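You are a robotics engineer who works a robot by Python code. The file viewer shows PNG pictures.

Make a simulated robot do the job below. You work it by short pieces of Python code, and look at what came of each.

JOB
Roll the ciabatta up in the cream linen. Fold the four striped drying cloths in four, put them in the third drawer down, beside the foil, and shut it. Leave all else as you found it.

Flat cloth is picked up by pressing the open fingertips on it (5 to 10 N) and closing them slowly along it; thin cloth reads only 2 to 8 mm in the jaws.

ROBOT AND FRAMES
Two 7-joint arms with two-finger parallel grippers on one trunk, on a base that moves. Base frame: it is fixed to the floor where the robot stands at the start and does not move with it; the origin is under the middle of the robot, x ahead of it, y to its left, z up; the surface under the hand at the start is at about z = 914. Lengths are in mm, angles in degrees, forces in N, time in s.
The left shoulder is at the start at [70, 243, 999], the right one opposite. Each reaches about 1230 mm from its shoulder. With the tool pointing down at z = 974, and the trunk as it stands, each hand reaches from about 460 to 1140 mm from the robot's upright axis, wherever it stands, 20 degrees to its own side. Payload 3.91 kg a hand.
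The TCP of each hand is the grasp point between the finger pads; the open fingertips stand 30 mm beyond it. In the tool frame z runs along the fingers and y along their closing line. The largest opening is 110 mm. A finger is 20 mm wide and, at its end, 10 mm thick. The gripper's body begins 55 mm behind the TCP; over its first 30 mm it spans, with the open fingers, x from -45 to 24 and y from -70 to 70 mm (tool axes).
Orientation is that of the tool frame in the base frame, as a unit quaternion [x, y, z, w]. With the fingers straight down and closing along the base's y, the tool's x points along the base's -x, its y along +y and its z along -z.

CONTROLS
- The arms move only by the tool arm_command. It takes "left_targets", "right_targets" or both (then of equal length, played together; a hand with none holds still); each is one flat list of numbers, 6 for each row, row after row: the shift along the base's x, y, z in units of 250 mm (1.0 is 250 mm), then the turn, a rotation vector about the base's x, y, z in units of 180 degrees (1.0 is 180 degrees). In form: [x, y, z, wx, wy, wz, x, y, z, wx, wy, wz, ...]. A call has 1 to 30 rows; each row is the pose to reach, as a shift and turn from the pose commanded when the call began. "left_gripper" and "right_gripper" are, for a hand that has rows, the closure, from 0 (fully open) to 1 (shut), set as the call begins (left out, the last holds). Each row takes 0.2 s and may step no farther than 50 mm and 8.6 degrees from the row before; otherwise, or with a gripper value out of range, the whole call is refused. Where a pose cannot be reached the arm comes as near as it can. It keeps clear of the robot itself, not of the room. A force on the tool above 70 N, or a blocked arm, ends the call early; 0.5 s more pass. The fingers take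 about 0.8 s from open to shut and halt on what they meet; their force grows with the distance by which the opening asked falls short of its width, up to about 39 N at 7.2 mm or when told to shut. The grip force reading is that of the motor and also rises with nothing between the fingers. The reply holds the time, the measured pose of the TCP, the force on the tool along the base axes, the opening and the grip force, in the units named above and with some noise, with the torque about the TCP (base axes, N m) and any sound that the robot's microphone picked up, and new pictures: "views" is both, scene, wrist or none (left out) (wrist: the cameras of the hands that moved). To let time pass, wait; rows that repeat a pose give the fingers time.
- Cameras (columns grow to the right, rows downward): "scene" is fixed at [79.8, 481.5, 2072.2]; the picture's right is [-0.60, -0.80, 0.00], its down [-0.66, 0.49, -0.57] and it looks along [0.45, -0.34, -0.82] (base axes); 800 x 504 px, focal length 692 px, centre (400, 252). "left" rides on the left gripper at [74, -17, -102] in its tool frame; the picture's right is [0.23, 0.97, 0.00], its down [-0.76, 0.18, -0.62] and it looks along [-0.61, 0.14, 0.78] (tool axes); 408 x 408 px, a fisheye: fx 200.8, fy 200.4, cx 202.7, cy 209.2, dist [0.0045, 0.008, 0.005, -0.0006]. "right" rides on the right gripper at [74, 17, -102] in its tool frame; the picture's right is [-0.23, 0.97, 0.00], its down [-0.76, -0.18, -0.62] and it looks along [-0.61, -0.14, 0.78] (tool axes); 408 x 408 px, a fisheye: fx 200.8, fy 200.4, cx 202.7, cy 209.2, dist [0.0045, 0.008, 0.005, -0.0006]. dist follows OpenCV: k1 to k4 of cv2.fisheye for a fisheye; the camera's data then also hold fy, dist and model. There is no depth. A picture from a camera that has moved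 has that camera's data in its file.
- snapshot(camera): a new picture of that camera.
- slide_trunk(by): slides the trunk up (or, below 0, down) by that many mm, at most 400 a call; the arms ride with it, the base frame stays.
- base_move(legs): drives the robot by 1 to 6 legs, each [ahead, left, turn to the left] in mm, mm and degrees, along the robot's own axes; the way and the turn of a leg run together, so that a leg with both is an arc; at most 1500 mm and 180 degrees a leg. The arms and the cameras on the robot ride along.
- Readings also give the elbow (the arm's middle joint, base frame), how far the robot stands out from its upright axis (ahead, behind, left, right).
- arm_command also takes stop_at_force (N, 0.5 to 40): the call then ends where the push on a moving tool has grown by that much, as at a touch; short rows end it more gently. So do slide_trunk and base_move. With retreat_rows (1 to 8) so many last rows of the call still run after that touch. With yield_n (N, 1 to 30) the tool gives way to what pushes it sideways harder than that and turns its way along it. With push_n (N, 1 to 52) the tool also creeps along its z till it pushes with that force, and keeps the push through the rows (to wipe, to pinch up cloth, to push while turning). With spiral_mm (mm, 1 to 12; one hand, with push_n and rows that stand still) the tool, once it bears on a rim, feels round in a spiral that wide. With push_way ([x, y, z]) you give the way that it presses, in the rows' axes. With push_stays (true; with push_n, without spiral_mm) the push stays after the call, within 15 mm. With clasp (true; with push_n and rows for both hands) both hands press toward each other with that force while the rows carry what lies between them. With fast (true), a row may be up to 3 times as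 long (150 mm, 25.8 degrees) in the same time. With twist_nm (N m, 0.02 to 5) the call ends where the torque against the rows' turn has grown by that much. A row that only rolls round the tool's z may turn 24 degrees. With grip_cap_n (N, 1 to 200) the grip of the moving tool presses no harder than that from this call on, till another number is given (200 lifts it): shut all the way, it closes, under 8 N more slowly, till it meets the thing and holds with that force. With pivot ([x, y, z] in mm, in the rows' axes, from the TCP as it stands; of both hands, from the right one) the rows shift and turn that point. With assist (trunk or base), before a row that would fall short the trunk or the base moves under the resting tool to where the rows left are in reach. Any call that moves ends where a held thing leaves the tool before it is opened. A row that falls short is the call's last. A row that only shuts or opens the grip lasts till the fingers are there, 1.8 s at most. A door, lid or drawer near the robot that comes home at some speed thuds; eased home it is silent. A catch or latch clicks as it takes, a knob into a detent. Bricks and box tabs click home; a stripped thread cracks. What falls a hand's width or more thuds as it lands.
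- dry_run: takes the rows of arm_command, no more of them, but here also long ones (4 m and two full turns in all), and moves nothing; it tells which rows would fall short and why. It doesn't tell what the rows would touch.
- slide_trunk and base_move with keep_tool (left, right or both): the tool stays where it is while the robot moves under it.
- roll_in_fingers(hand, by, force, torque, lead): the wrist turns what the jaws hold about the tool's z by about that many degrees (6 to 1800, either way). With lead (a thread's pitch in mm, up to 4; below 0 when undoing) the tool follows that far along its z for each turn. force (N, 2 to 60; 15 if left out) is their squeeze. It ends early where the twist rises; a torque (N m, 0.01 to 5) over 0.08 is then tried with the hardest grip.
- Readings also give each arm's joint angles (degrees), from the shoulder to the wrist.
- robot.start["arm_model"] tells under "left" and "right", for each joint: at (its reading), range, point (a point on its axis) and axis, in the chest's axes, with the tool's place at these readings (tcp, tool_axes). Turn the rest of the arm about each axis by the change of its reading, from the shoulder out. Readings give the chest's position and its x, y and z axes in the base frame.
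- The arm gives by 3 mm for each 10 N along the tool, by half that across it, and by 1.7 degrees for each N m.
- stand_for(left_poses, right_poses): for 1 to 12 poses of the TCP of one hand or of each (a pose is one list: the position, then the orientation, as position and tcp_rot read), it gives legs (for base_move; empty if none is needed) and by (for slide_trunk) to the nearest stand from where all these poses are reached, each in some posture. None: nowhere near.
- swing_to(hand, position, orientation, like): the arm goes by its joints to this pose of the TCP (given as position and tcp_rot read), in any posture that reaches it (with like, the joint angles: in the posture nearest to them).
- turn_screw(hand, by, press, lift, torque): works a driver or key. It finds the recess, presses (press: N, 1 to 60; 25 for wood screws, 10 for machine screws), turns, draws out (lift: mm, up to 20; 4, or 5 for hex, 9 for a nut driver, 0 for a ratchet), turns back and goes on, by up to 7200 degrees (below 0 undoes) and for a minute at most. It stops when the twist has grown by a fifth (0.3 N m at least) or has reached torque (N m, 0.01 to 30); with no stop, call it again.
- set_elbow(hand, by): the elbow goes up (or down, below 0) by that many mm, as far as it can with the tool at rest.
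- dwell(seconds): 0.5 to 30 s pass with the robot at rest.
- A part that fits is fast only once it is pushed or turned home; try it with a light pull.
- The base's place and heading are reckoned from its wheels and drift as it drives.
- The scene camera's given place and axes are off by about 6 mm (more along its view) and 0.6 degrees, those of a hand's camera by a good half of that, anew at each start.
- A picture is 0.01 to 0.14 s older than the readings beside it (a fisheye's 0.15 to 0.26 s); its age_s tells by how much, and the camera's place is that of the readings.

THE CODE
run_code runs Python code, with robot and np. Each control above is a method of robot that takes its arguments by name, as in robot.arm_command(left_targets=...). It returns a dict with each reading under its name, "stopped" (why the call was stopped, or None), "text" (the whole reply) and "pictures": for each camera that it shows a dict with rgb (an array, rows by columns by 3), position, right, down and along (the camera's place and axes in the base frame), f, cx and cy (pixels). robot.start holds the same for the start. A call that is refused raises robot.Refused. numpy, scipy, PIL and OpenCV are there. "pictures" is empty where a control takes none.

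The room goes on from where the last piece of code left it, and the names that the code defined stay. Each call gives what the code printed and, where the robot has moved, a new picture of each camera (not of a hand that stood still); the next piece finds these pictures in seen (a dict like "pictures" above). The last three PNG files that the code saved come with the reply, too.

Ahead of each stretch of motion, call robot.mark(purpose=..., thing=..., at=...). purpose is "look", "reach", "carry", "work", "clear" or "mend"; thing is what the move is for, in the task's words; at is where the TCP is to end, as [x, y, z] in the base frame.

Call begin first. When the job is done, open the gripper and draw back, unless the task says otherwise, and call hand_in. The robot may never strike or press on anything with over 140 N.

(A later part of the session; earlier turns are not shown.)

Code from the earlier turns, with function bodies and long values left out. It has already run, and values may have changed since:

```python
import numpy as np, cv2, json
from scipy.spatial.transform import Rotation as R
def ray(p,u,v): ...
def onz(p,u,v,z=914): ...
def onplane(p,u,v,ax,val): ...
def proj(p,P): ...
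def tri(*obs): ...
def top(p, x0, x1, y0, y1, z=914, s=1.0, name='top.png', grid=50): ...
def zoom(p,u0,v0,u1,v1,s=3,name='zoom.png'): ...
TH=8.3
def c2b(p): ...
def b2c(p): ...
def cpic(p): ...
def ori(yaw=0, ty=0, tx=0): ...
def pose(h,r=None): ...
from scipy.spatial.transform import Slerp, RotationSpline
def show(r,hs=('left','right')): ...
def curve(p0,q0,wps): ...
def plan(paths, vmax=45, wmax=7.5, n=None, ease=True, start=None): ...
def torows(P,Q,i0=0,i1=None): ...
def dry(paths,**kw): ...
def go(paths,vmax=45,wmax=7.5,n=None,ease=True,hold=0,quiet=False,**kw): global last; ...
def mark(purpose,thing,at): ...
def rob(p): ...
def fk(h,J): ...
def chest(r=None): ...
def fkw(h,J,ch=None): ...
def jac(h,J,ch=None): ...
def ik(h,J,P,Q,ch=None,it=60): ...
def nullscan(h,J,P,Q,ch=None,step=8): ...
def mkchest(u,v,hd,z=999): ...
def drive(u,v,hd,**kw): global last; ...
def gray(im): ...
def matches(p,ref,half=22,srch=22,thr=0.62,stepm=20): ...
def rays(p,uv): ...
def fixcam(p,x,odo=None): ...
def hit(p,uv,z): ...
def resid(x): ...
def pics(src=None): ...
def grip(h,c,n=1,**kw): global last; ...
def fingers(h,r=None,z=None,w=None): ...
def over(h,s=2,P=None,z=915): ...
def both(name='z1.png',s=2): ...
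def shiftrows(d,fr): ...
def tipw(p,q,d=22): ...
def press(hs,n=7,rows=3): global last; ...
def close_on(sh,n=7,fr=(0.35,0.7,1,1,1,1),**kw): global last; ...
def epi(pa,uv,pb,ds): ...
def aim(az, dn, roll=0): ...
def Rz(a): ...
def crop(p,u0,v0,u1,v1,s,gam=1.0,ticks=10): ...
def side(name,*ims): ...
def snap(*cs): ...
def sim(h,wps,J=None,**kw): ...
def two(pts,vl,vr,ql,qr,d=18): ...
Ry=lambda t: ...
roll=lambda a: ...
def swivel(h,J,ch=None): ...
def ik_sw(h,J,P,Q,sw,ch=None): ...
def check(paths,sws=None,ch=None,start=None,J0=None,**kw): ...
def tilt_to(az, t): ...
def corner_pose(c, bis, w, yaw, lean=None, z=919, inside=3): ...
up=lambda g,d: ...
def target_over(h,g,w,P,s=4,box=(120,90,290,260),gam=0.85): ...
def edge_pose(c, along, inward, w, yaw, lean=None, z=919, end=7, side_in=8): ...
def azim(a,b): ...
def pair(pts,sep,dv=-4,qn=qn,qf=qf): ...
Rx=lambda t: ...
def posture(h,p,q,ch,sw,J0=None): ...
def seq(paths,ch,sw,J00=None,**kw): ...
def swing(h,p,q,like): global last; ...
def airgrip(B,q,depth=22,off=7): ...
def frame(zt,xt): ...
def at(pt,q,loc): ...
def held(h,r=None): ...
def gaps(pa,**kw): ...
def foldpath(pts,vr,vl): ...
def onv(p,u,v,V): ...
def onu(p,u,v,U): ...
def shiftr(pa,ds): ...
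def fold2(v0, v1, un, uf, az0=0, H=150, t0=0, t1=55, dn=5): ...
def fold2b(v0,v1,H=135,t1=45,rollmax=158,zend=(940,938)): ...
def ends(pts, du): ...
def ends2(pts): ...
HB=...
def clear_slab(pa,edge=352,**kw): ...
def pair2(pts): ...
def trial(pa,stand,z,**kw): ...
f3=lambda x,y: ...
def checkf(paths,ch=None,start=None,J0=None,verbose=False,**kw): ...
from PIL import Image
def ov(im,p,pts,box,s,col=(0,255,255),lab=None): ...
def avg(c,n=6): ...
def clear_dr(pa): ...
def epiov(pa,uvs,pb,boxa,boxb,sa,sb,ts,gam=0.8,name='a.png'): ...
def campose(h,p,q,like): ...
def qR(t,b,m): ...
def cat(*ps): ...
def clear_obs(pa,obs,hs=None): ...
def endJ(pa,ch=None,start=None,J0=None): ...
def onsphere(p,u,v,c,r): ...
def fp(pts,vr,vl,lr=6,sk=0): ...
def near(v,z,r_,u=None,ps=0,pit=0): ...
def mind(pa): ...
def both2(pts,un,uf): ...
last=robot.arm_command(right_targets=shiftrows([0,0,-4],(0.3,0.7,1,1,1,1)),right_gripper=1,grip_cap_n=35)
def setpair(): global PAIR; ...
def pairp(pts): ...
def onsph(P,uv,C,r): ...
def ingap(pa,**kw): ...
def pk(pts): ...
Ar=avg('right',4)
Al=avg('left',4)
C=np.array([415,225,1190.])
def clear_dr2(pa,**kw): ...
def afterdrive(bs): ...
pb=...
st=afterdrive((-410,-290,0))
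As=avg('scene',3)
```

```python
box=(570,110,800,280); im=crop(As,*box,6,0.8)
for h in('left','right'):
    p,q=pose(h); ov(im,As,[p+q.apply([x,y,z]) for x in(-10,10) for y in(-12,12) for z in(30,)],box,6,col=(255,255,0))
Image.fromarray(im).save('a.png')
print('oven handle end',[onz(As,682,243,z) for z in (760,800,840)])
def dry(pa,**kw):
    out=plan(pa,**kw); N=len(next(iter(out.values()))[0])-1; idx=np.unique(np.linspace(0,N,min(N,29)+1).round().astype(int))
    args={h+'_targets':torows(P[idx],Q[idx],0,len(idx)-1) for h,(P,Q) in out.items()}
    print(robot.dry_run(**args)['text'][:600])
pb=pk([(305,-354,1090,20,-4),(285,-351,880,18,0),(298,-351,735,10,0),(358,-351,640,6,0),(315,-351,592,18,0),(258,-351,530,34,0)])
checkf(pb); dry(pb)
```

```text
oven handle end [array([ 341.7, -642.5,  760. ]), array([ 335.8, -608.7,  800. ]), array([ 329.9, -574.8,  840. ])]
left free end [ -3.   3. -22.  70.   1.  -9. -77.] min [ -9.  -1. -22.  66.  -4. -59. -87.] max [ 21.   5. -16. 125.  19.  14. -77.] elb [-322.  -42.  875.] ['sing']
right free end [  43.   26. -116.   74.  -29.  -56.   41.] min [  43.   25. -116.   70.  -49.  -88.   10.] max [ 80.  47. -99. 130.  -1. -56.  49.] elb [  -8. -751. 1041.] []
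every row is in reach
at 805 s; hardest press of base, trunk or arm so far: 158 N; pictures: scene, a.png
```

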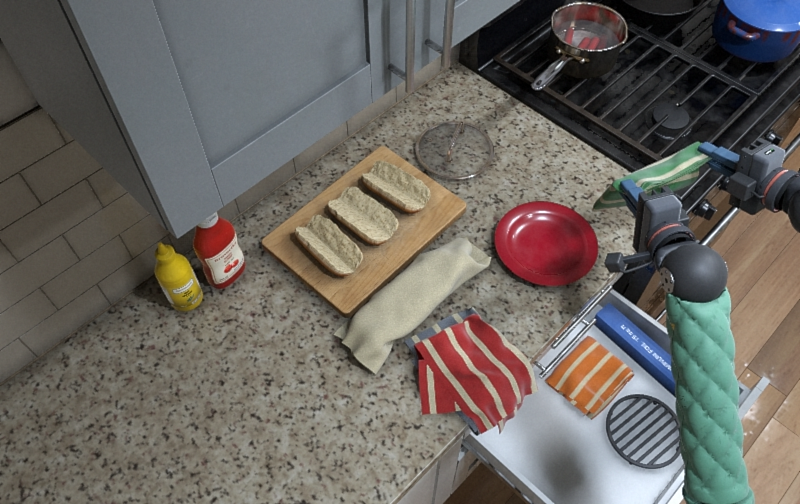

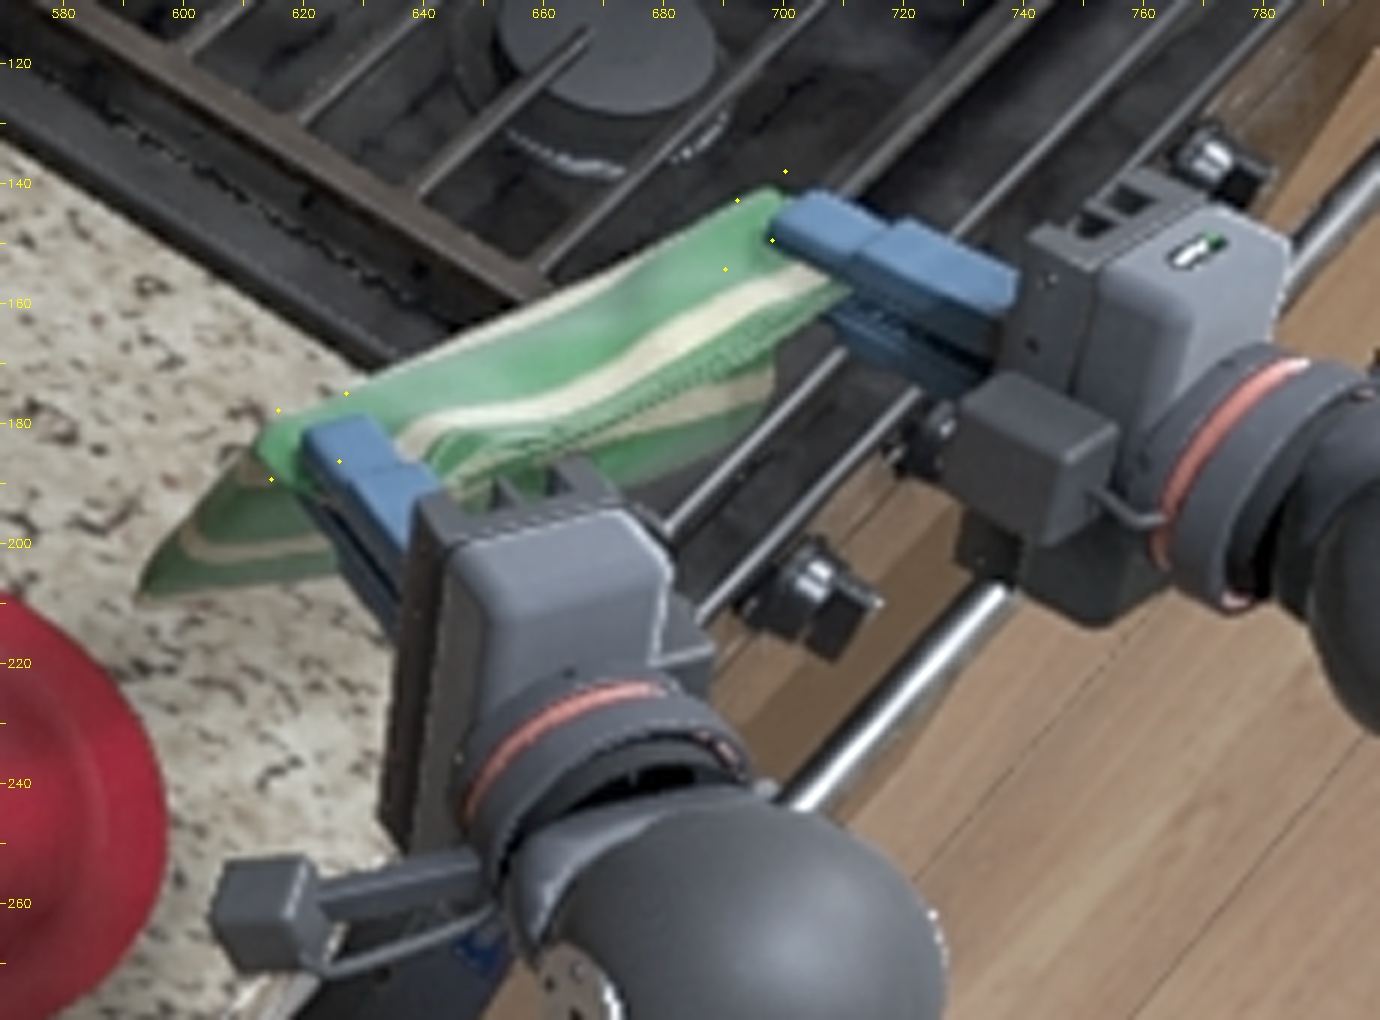

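```python
print([onz(As,*uv,502) for uv in ((546,380),(588,336),(634,374),(593,418))])
pb=pk([(312,-360,1100,20,-5),(285,-353,890,18,0),(296,-351,725,10,0)])
checkf(pb)
mark('carry','green striped cloth',pb['right'][-1][0])
go(pb,vmax=36,wmax=5,hold=3)
Ar=avg('right',4); As=avg('scene',3); Al=avg('left',4)
side('a.png',crop(Ar,160,0,408,280,3,0.7,20),crop(Al,0,0,250,280,3,0.7,20))
```

```text
[array([ 387.6, -270.6,  502. ]), array([ 388.2, -441.1,  502. ]), array([ 245.9, -437.3,  502. ]), array([ 248.9, -274. ,  502. ])]
left free end [ -7.   1. -18.  88.  -4.  -0. -83.] min [ -9.   1. -20.  88.  -4. -59. -87.] max [ 21.   5. -18. 125.  19.  -0. -82.] elb [-365.  -50.  876.] ['sing']
right free end [  50.   33. -115.   91.  -44.  -76.   39.] min [  50.   33. -115.   91.  -44.  -88.   10.] max [ 80.  47. -99. 130.  -1. -76.  39.] elb [   9. -811. 1099.] []
left [ 275.3 -262.   729. ] z [ 0.94 -0.31 -0.17] y [0.17 0.   0.98] F [ 1.2 -2.2  1.4] w 4.2 g 36.0 elb [-371.  -47.  875.] J [ -8.   2. -18.  89.  -4.  -0. -83.]
right [ 266.9 -436.2  730.4] z [ 0.98  0.05 -0.17] y [-0.17 -0.   -0.98] F [0.2 0.1 0.1] w 4.2 g 38.5 elb [   6. -810. 1102.] J [  50.   34. -115.   92.  -45.  -76.   38.]
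t 809.2 stopped None base [-405. -287.] -0.8 chest z 1415.4
   left joints allow a turn about the tool's z of: [190.0, -200.0] | right joints allow a turn about the tool's z of: [150.0, -230.0] | hardest press of base, trunk or arm so far: 158 N | stops so far: 3
at 809 s; hardest press of base, trunk or arm so far: 158 N; pictures: scene, right, left, a.png
```

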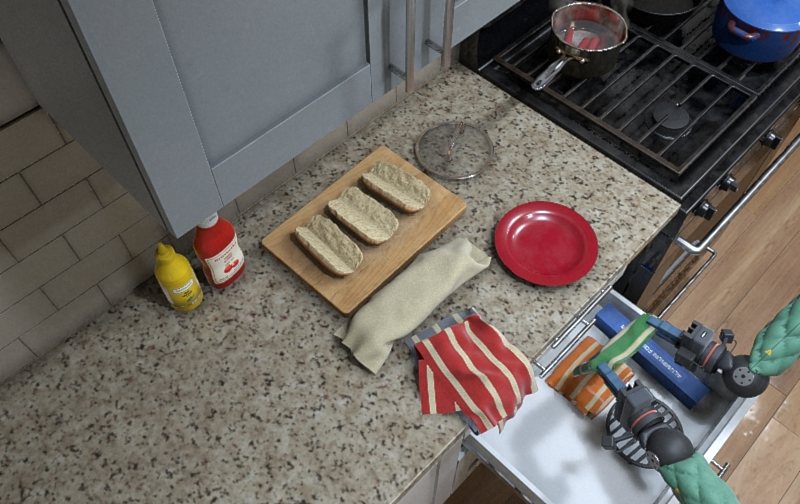

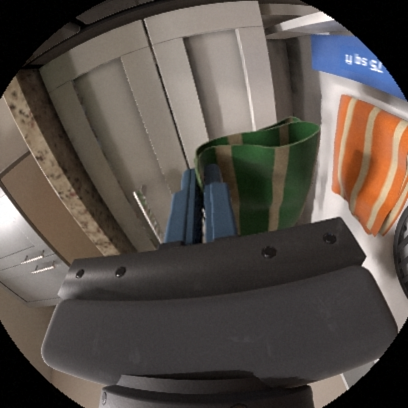

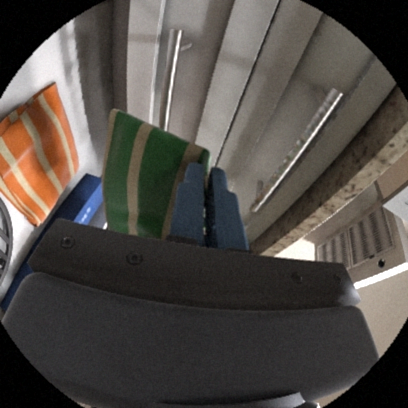

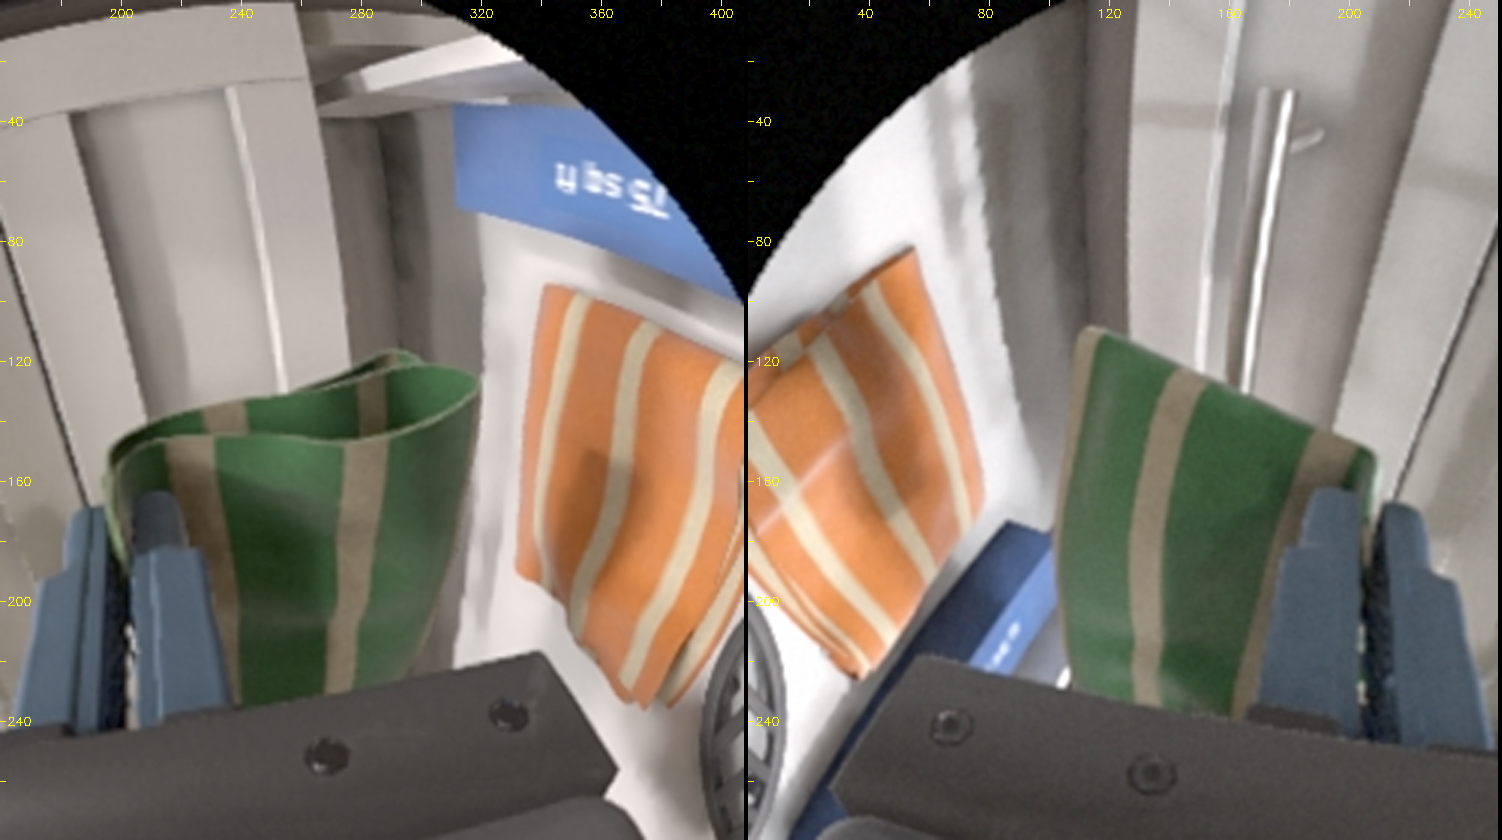

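```python
print('far right',tri((Ar,341,95),(Al,80,162)),'far left',tri((Ar,332,190),(Al,55,82)))
print('near left',onz(Ar,375,235,500),onz(Ar,383,235,490),'near right',onz(Al,38,225,505))
print('foil',onz(Al,86,173,535),onz(Ar,311,69,485),onz(Ar,400,98,485),onz(Ar,310,34,535))
print('handle2',[np.round(onu(Al,177,30,U)) for U in(380,390,400)],[np.round(onu(Al,165,128,U)) for U in(380,390,400)])
print('handle1',[np.round(onu(Al,335,94,U)) for U in(380,390,400)],tri((Al,335,94),(Ar,160,240)),tri((Al,253,209),(Ar,135,192)))
print('green low',tri((Al,113,108),(As,573,374)),[np.round(ray(Ar,319,127)[0]+t*ray(Ar,319,127)[1]) for t in(180,200,220)])
```

```text
far right (array([ 410.6, -448. ,  478.5]), [3.4, 3.4]) far left (array([ 397.3, -270.7,  485.8]), [2.6, 2.6])
near left [ 263.8 -285.7  500. ] [ 255.8 -288.8  490. ] near right [ 259.6 -429.2  505. ]
foil [ 372.3 -417.3  535. ] [ 472.5 -483.3  485. ] [ 299.2 -472.   485. ] [ 404.8 -539.   535. ]
handle2 [array([ 380., -190.,  666.]), array([ 390., -191.,  663.]), array([ 400., -193.,  659.])] [array([ 380., -295.,  669.]), array([ 390., -302.,  665.]), array([ 400., -310.,  662.])]
handle1 [array([ 380., -194.,  807.]), array([ 390., -195.,  812.]), array([ 400., -197.,  816.])] (array([ 469.1, -207.8,  844.9]), [2.2, 2.2]) (array([ 388.5, -388.4,  809.7]), [0.2, 0.2])
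green low (array([ 334.8, -258.4,  635.1]), [3.8, 3.8]) [array([ 294., -454.,  620.]), array([ 309., -447.,  608.]), array([ 323., -440.,  595.])]
at 809 s; hardest press of base, trunk or arm so far: 158 N; pictures: none, as the robot has not moved
```

```python
pb=pk([(325,-354,665,7,1),(352,-356,640,5,3),(378,-357,633,4,4)])
checkf(pb)
for h in pb: print(h,np.round(pb[h][-1][0]+pb[h][-1][1].apply([0,0,30])))
mark('carry','green striped cloth',pb['right'][-1][0])
go(pb,vmax=16,wmax=4,hold=4)
Ar=avg('right',4); As=avg('scene',3); Al=avg('left',4)
side('a.png',crop(Ar,160,40,408,280,3,0.7,20),crop(Al,0,40,250,280,3,0.7,20))
```

```text
left free end [  4.  -6. -10.  61.  -6.  20. -88.] min [ -7.  -6. -18.  61.  -6.  -0. -88.] max [  4.   1. -10.  88.  -4.  20. -83.] elb [-261. -116.  884.] ['sing']
right free end [  46.   23. -117.   64.  -54.  -68.   55.] min [  46.   23. -117.   64.  -54.  -76.   39.] max [  50.   33. -115.   91.  -44.  -68.   55.] elb [  18. -722. 1053.] []
left [ 380. -277.  632.]
right [ 384. -441.  633.]
left [ 350.8 -269.9  633.9] z [ 0.97 -0.24 -0.07] y [0.07 0.01 1.  ] F [ 1.  -2.4  1.1] w 4.2 g 35.6 elb [-269. -116.  882.] J [  3.  -6. -10.  62.  -7.  20. -88.]
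right [ 355.1 -444.3  634.5] z [ 0.99  0.12 -0.07] y [-0.07 -0.   -1.  ] F [0.  0.2 0.2] w 4.2 g 39.4 elb [  16. -727. 1055.] J [  46.   24. -116.   65.  -55.  -69.   55.]
t 812.1 stopped None base [-405. -287.] -0.8 chest z 1415.6
   left joints allow a turn about the tool's z of: [10.0, -300.0] | right joints allow a turn about the tool's z of: [120.0, -240.0] | hardest press of base, trunk or arm so far: 158 N | stops so far: 3
at 813 s; hardest press of base, trunk or arm so far: 158 N; pictures: scene, right, left, a.png
```

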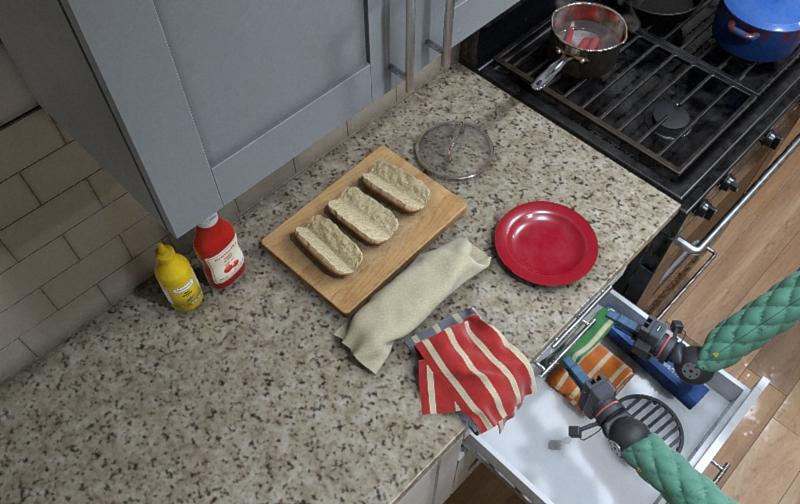

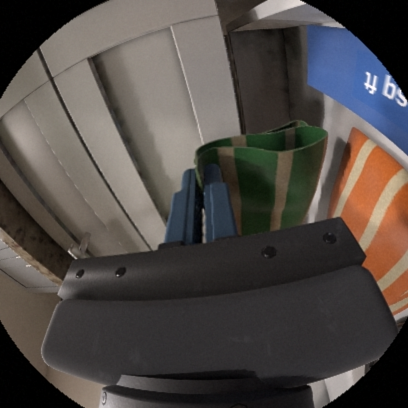

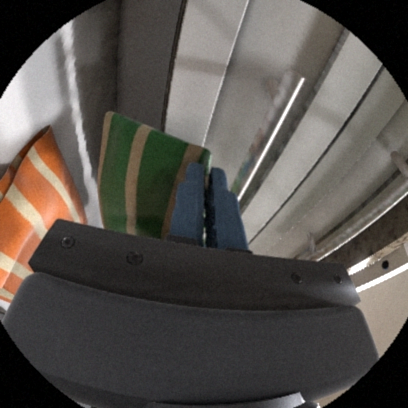

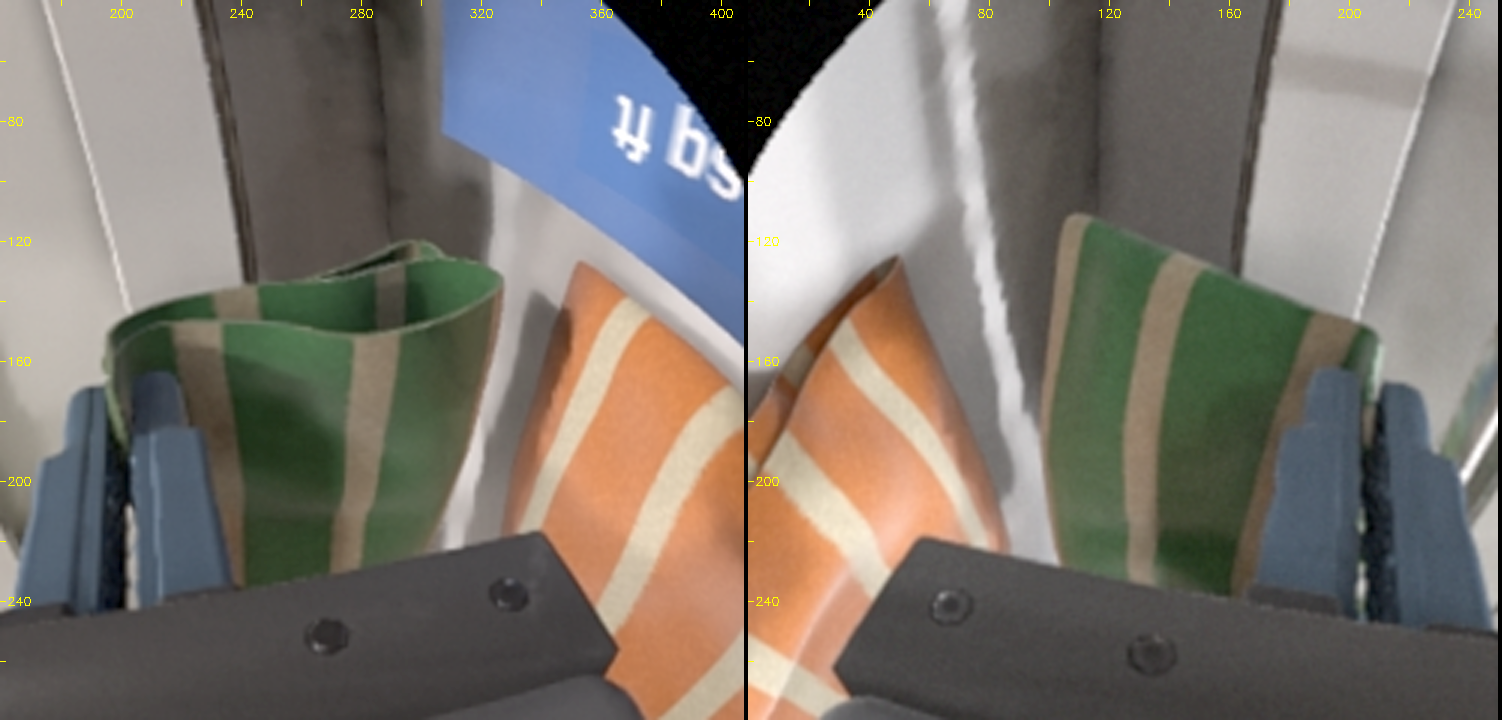

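```python
pb=pk([(377,-358,606,5,4),(348,-358,586,12,3),(304,-358,558,24,1),(273,-358,530,34,0)])
checkf(pb); clear_dr2(pb)
mark('carry','green striped cloth',pb['right'][-1][0])
go(pb,vmax=13,wmax=3.5,hold=2)
Ar=avg('right',4); As=avg('scene',3); Al=avg('left',4)
side('a.png',crop(Ar,140,20,340,260,3,0.7,20),crop(Al,70,20,270,260,3,0.7,20),crop(As,535,310,665,440,5,0.8))
```

```text
left free end [ -1.   2. -22.  68.  -0.  -9. -76.] min [ -1.  -7. -22.  57.  -7.  -9. -88.] max [  5.   2. -10.  68.  -0.  22. -76.] elb [-306.  -47.  876.] ['sing']
right free end [  43.   26. -115.   73.  -30.  -55.   41.] min [  43.   22. -116.   60.  -55.  -68.   41.] max [  46.   26. -115.   73.  -30.  -55.   57.] elb [  -8. -751. 1043.] []
left clear: handles, upper front, trivet, foil, slab, drawer front [  8.  25.  18. 168. 174.  43.]
right clear: handles, upper front, trivet, foil, slab, drawer front [  8.  21.  22.  -4. 173.  36.]
left [ 255.3 -269.1  542.3] z [ 0.79 -0.31 -0.53] y [0.56 0.   0.83] F [ 1.1 -1.3  1. ] w 4.2 g 36.0 elb [-313.  -43.  875.] J [ -1.   2. -22.  69.  -1.  -9. -76.]
right [ 248.1 -443.7  547.2] z [ 0.83  0.06 -0.56] y [-0.56  0.   -0.83] F [0.2 0.1 0. ] w 4.2 g 39.3 elb [  -6. -753. 1048.] J [  44.   27. -116.   74.  -29.  -55.   41.]
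t 815.8 stopped None base [-405. -287.] -0.8 chest z 1415.6
   left joints allow a turn about the tool's z of: [240.0, -80.0] | right joints allow a turn about the tool's z of: [270.0, -230.0] | hardest press of base, trunk or arm so far: 158 N | stops so far: 3
at 816 s; hardest press of base, trunk or arm so far: 158 N; pictures: scene, right, left, a.png
```

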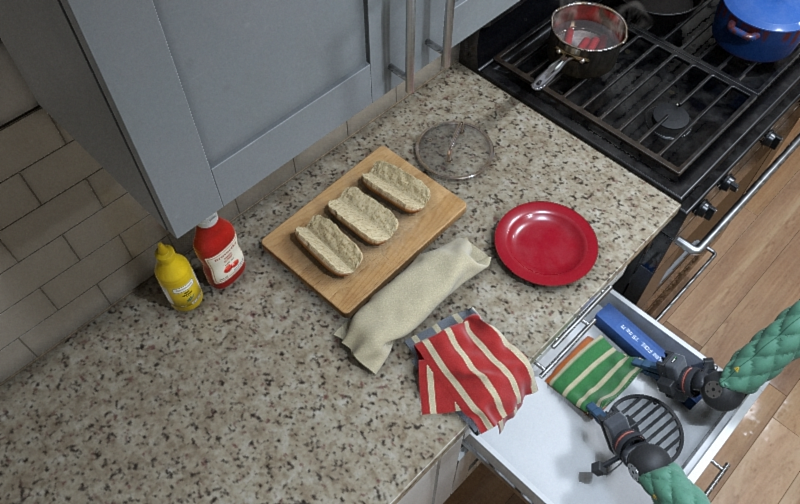

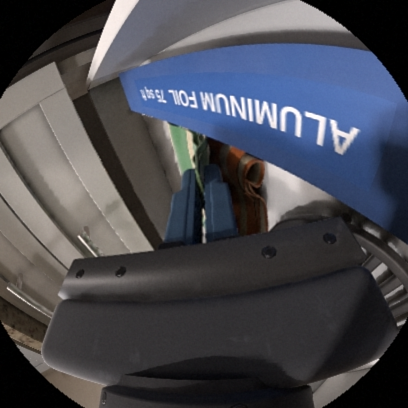

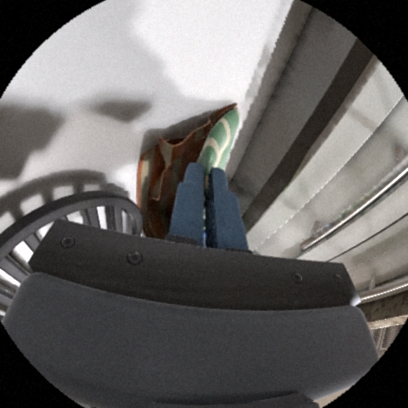

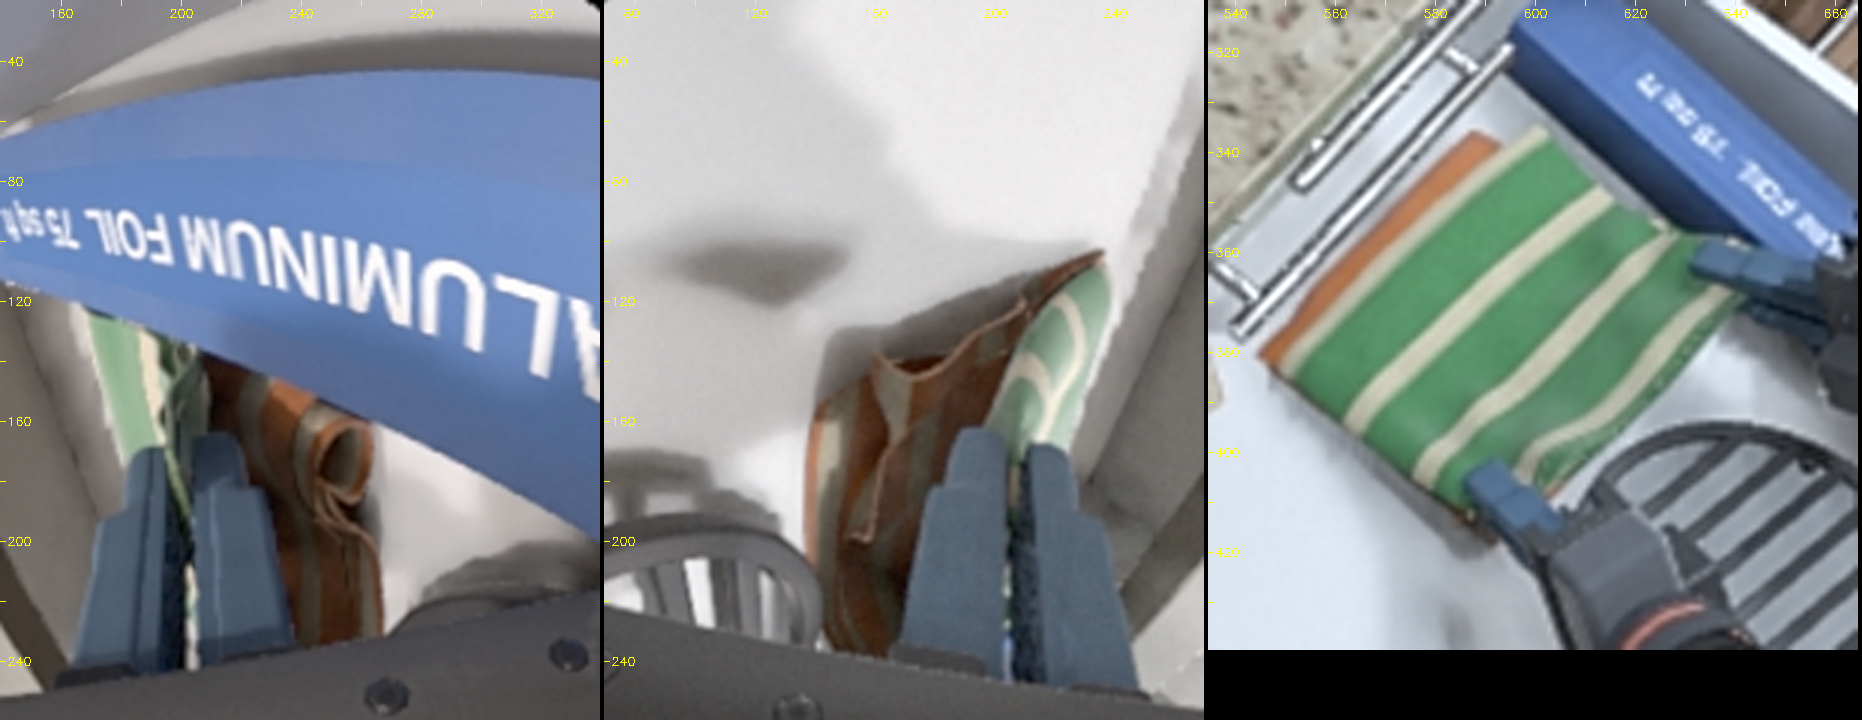

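```python
mark('clear','green striped cloth',pose('right')[0]+[-60,0,100])
grip(['left','right'],1-17/110,n=2)
pa={}
for h,dv in (('left',4),('right',3)):
    p,q=pose(h); pa[h]=[(p+[-22,dv*.3,8],q),(p+[-45,dv,24],q),(p+[-60,dv*3,110],q)]
clear_dr2(pa)
go(pa,vmax=16,hold=1)
Ar=avg('right',4); As=avg('scene',3); Al=avg('left',4)
side('a.png',crop(Ar,160,40,360,260,3,0.7,20),crop(Al,50,40,250,260,3,0.7,20),crop(As,535,310,665,440,5,0.8))
```

```text
left [ 255.2 -268.9  541.6] z [ 0.79 -0.31 -0.53] y [ 0.56 -0.    0.83] F [ 1.2 -1.1  0.9] w 17.2 g 0.1 elb [-313.  -44.  875.] J [ -1.   2. -22.  69.  -1.  -9. -76.]
right [ 248.2 -443.5  546.9] z [ 0.83  0.05 -0.56] y [-0.56 -0.   -0.83] F [ 0.1 -0.2  0.1] w 17.3 g 0.1 elb [  -6. -751. 1047.] J [  44.   27. -116.   74.  -30.  -56.   41.]
t 816.8 stopped None base [-405. -287.] -0.8 chest z 1415.6
   left joints allow a turn about the tool's z of: [240.0, -80.0] | right joints allow a turn about the tool's z of: [270.0, -230.0] | hardest press of base, trunk or arm so far: 158 N | stops so far: 3
left clear: handles, upper front, trivet, foil, slab, drawer front [121. 119.  17. 175. 161.  29.]
right clear: handles, upper front, trivet, foil, slab, drawer front [133. 127.  23.  -1. 174.  25.]
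left [ 195.4 -257.6  652.3] z [ 0.79 -0.31 -0.53] y [ 0.56 -0.    0.83] F [ 1.2 -1.1  1. ] w 17.2 g 0.0 elb [-409.  -18.  880.] J [-12.   5. -21.  92.  -0. -22. -78.]
right [ 188.3 -434.9  657. ] z [ 0.83  0.05 -0.56] y [-0.56 -0.   -0.83] F [0.2 0.2 0. ] w 17.3 g 0.0 elb [  -7. -819. 1096.] J [  48.   35. -117.   96.  -26.  -67.   33.]
t 819.5 stopped None base [-405. -287.] -0.8 chest z 1415.6
   left joints allow a turn about the tool's z of: [230.0, -40.0] | right joints allow a turn about the tool's z of: [250.0, -220.0] | hardest press of base, trunk or arm so far: 158 N | stops so far: 3
at 820 s; hardest press of base, trunk or arm so far: 158 N; pictures: scene, right, left, a.png
```

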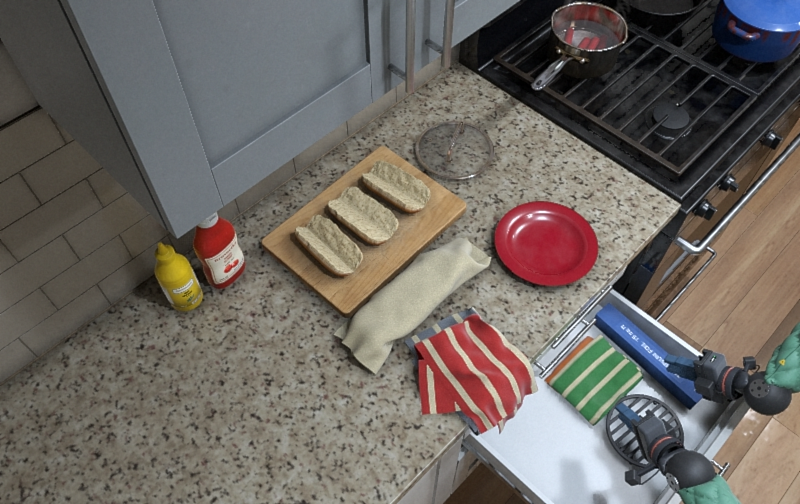

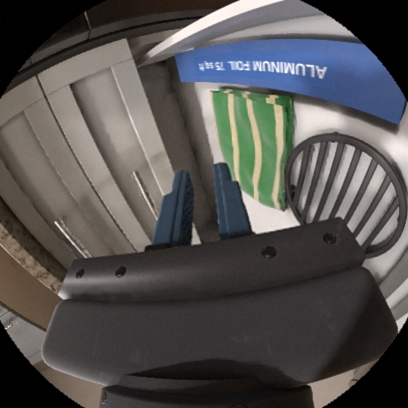

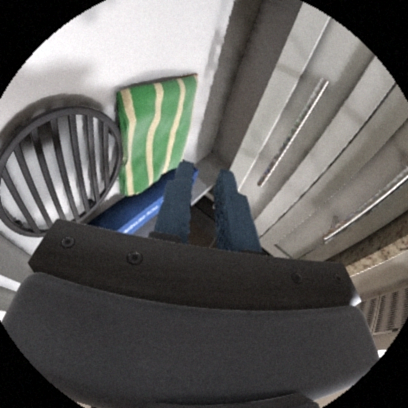

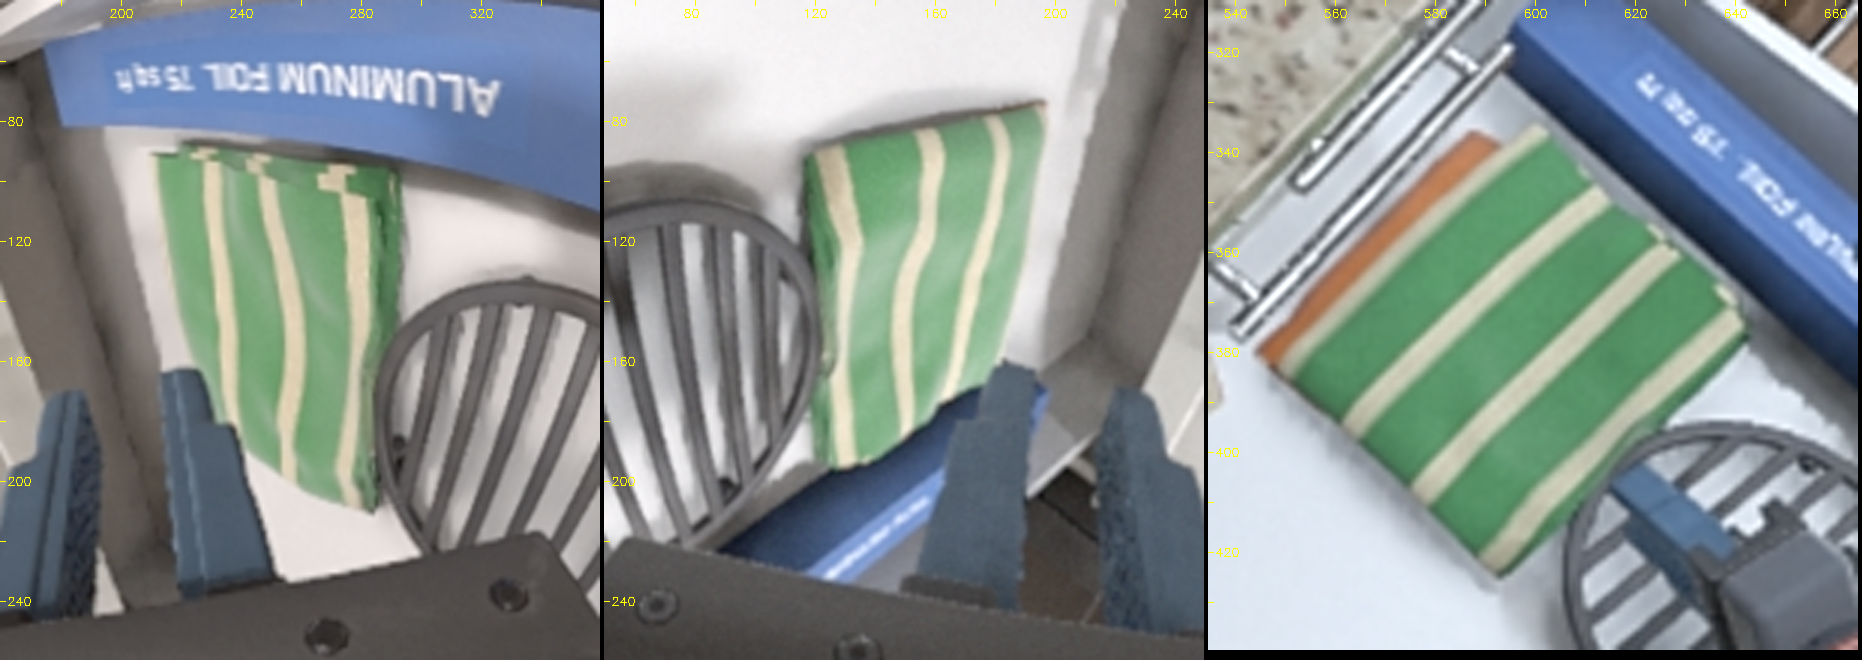

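```python
As=avg('scene',12)
Image.fromarray(crop(As,395,295,550,445,8,0.85)).save('a.png')
top(As,290,600,-130,190,z=930,s=3.5,name='b.png')
print([onz(As,*uv,515) for uv in ((550,384),(601,335),(642,376),(593,425))])
```

```text
[array([ 372.3, -263.2,  515. ]), array([ 365. , -459.3,  515. ]), array([ 228.4, -439.2,  515. ]), array([ 237.8, -254. ,  515. ])]
at 820 s; hardest press of base, trunk or arm so far: 158 N; pictures: a.png, b.png
```

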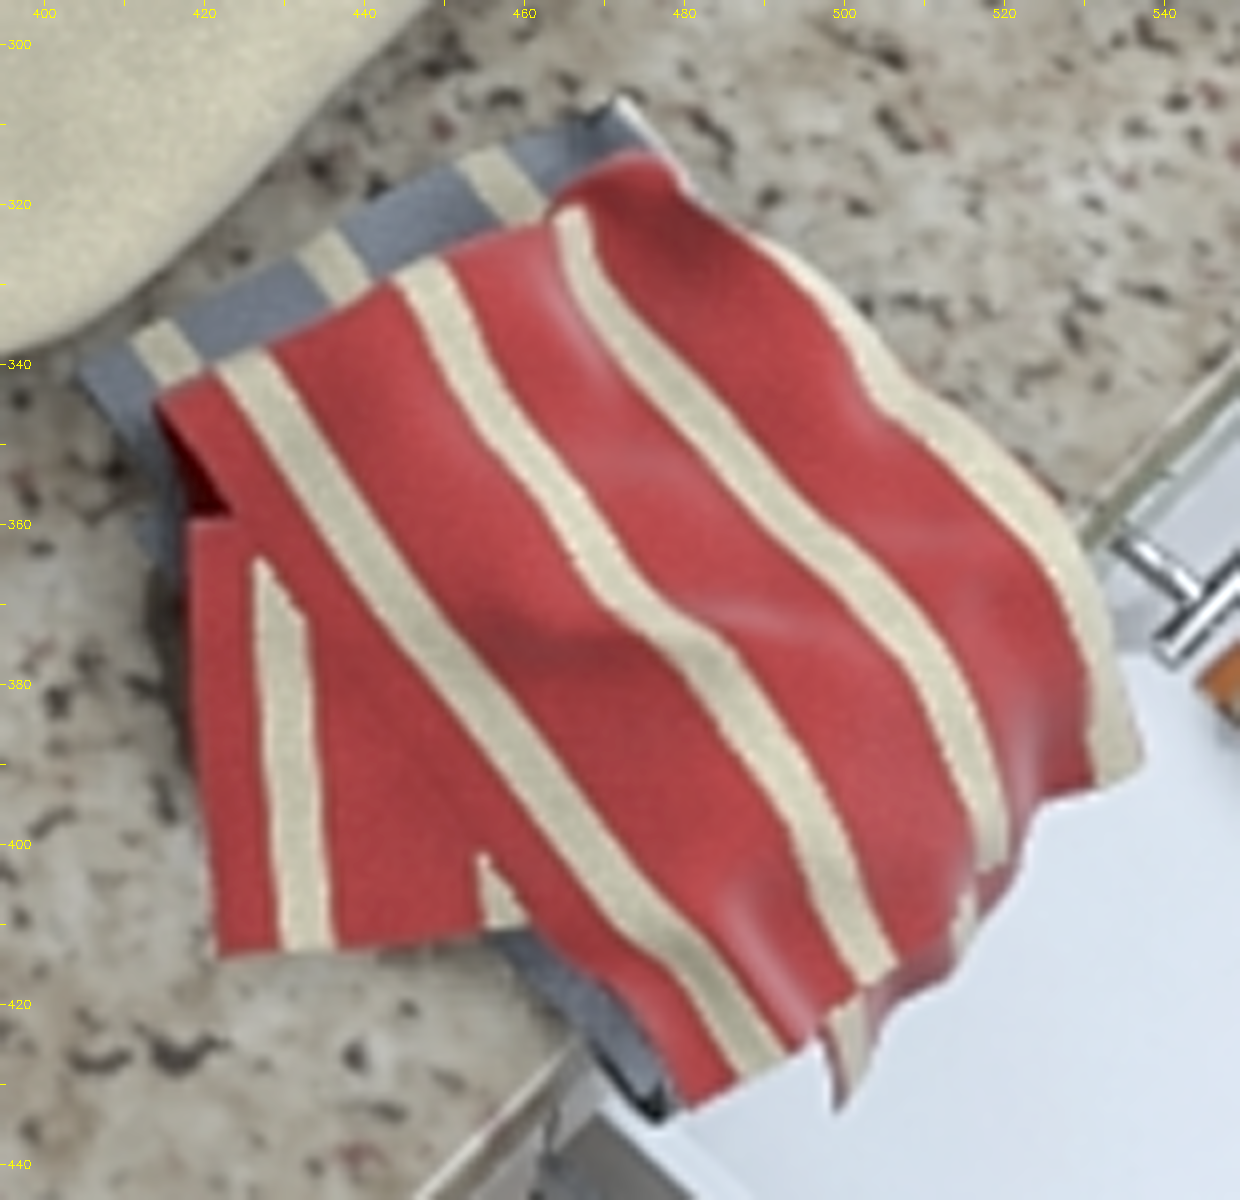

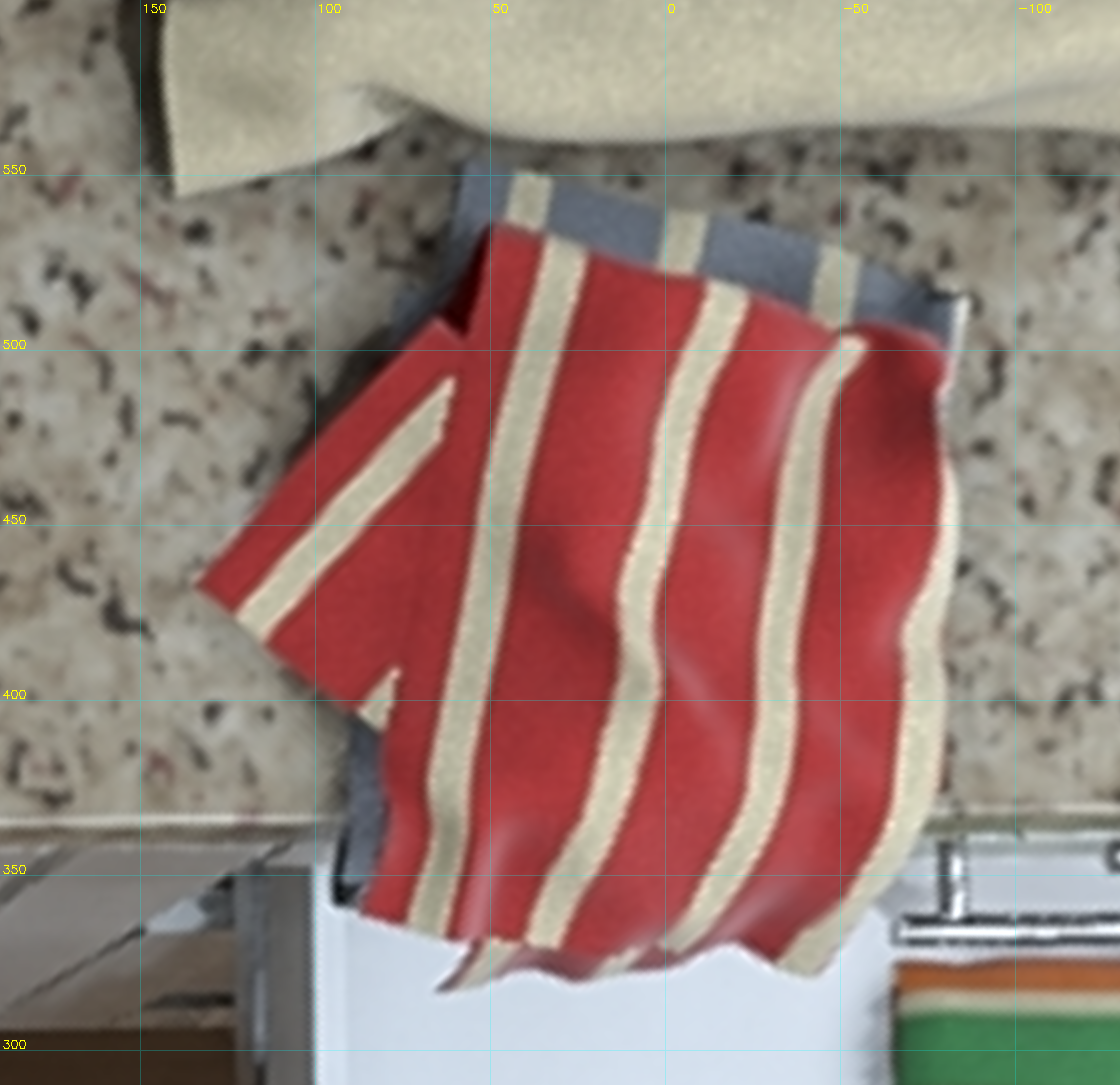

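```python
def predrive(P,bs):
    x,y,h=last['robot x, y, heading']; b0=b2c([x,y,0]); T=Rz(bs[2]-(h-TH)).inv(); b1=np.array([bs[0],bs[1],0.])
    return (b0+T.apply(P[0]-b1),T*P[1])
bs=(-352,-30,24.5)
Lp=predrive(tipw([280,175,925],aim(-40,4,-90),30),bs); Rp=predrive(tipw([290,-70,1080],aim(35,25,90),30),bs)
pl,ql=pose('left'); pr,qr=pose('right')
pa={'left':[(pl*.5+Lp[0]*.5+[0,15,0],Slerp([0,1],R.concatenate([ql,Lp[1]]))(.5)),Lp],'right':[(pr*.5+Rp[0]*.5,Slerp([0,1],R.concatenate([qr,Rp[1]]))(.5)),Rp]}
print(np.round(Lp[0]),np.round(Rp[0])); checkf(pa,verbose=True); mind(pa); clear_dr2(pa); dry(pa)
```

```text
[ 242. -345.  927.] [ 132. -602. 1093.]
left free end [ 34.  38. -74. 104.  30.   6. -76.] min [-11.   5. -74.  91.  -0. -21. -80.] max [ 34.  38. -21. 104.  30.   6. -76.] elb [ -75.  253. 1053.] ['sing']
[[ -11    5  -21   91    0  -21  -77 -404  -19  880   45 -198  753]
 [  -7   15  -30   96    9  -18  -79 -364   73  890   59 -178  793]
 [   3   27  -43  101   20  -11  -79 -279  171  926   87 -161  845]
 [  19   36  -59  103   28   -2  -79 -167  236  990  126 -160  898]
 [  34   38  -74  104   30    6  -76  -75  253 1053  163 -172  940]]
right free end [  77.   78. -118.  143.  -18.  -57.    9.] min [  48.   34. -119.   95.  -26.  -69.    9.] max [  77.   78. -117.  143.  -18.  -57.   33.] elb [ -208. -1060.  1367.] ['J4']
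[[   48    34  -117    95   -26   -66    33    -7  -818  1095    31  -445   763]
 [   53    43  -118   108   -26   -68    29   -17  -883  1154    15  -485   852]
 [   61    54  -119   123   -26   -68    23   -53  -959  1234    -4  -538   968]
 [   70    67  -119   136   -24   -64    16  -124 -1023  1315   -24  -591  1084]
 [   77    78  -118   143   -18   -57     9  -208 -1060  1367   -38  -631  1173]]
hand to hand 110
left clear: handles, upper front, trivet, foil, slab, drawer front [103. 107. 122. 180.  60.  98.]
right clear: handles, upper front, trivet, foil, slab, drawer front [152. 187. 132.  94. 149. 106.]
every row is in reach
at 820 s; hardest press of base, trunk or arm so far: 158 N; pictures: scene
```

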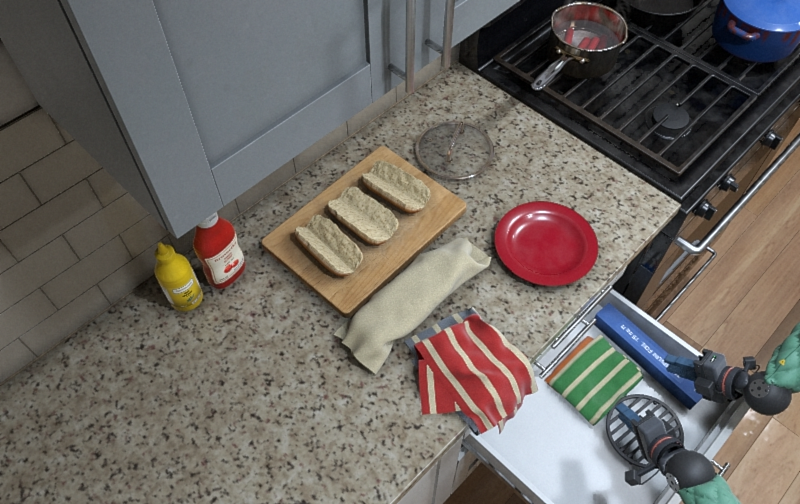

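```python
Rp=predrive(tipw([285,-15,990],aim(35,12,115),30),bs)
pa={'left':[(pl*.5+Lp[0]*.5+[0,15,0],Slerp([0,1],R.concatenate([ql,Lp[1]]))(.5)),Lp],'right':[(pr*.5+Rp[0]*.5+[15,0,0],Slerp([0,1],R.concatenate([qr,Rp[1]]))(.5)),Rp]}
print(np.round(Lp[0]),np.round(Rp[0])); checkf(pa); m=mind(pa); clear_dr2(pa)
J=endJ(pa); e=fkw('right',J['right'],None)[2][3]; b0=np.array([-405,-287,0.]); print('right elbow after drive',np.round(np.array([bs[0],bs[1],0])+Rz(25.3).apply(e-b0)))
```

```text
[ 242. -345.  927.] [ 149. -551.  996.]
left free end [ 34.  38. -74. 104.  31.   6. -77.] min [-11.   5. -74.  91.  -0. -21. -80.] max [ 34.  38. -21. 104.  31.   6. -77.] elb [ -75.  254. 1053.] ['sing']
right free end [  58.   65. -112.  132.  -45.  -68.   47.] min [  48.   34. -117.   95.  -45.  -68.   33.] max [  58.   65. -112.  132.  -26.  -66.   47.] elb [ -133. -1015.  1267.] []
hand to hand 110
left clear: handles, upper front, trivet, foil, slab, drawer front [102. 107. 122. 180.  60.  98.]
right clear: handles, upper front, trivet, foil, slab, drawer front [152. 187. 132.  94. 139. 106.]
right elbow after drive [ 205. -572. 1267.]
at 820 s; hardest press of base, trunk or arm so far: 158 N; pictures: none, as the robot has not moved
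```

```python
mark('reach','red striped cloth',[257,194,927])
go(pa,vmax=42,wmax=6.5,left_gripper=1-30/110,right_gripper=1-37/110)
if not last['stopped']: drive(*bs)
Ar=avg('right',6); As=avg('scene',4); Al=avg('left',6)
side('a.png',crop(Ar,60,20,330,260,3,0.7,20),crop(Al,80,20,350,260,3,0.7,20))
```

```text
left [ 242.4 -344.5  926.7] z [ 0.42 -0.9  -0.07] y [ 0.03 -0.07  1.  ] F [ 2.  -2.9  2.4] w 30.3 g 0.0 elb [ -82.  256. 1048.] J [ 33.  38. -72. 105.  29.   5. -76.]
right [ 148.7 -550.3  996. ] z [ 0.96  0.17 -0.21] y [-0.26  0.38 -0.89] F [0.3 0.2 0.4] w 37.2 g 0.0 elb [ -136. -1015.  1269.] J [  58.   66. -112.  133.  -45.  -68.   46.]
t 822.6 stopped None base [-405. -287.] -0.8 chest z 1416.2
   left joints allow a turn about the tool's z of: [190.0, -290.0] | right joints allow a turn about the tool's z of: [130.0, -230.0] | hardest press of base, trunk or arm so far: 158 N | stops so far: 3
left [254.9 202.  926.1] z [ 0.77 -0.63 -0.07] y [ 0.05 -0.05  1.  ] F [ 3.2 -1.3  2.5] w 30.3 g 0.0 elb [-298.  601. 1048.] J [ 33.  39. -72. 105.  29.   5. -76.]
right [259.8 -24.2 996.1] z [ 0.8   0.56 -0.21] y [-0.4   0.24 -0.88] F [-0.4 -0.   0.5] w 37.2 g 0.0 elb [ 205. -568. 1267.] J [  57.   65. -112.  133.  -45.  -68.   46.]
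t 825.0 stopped None base [-353.  -33.] 24.9 chest z 1416.2
   hardest press of base, trunk or arm so far: 158 N | stops so far: 3
at 825 s; hardest press of base, trunk or arm so far: 158 N; pictures: scene, right, left, a.png
```

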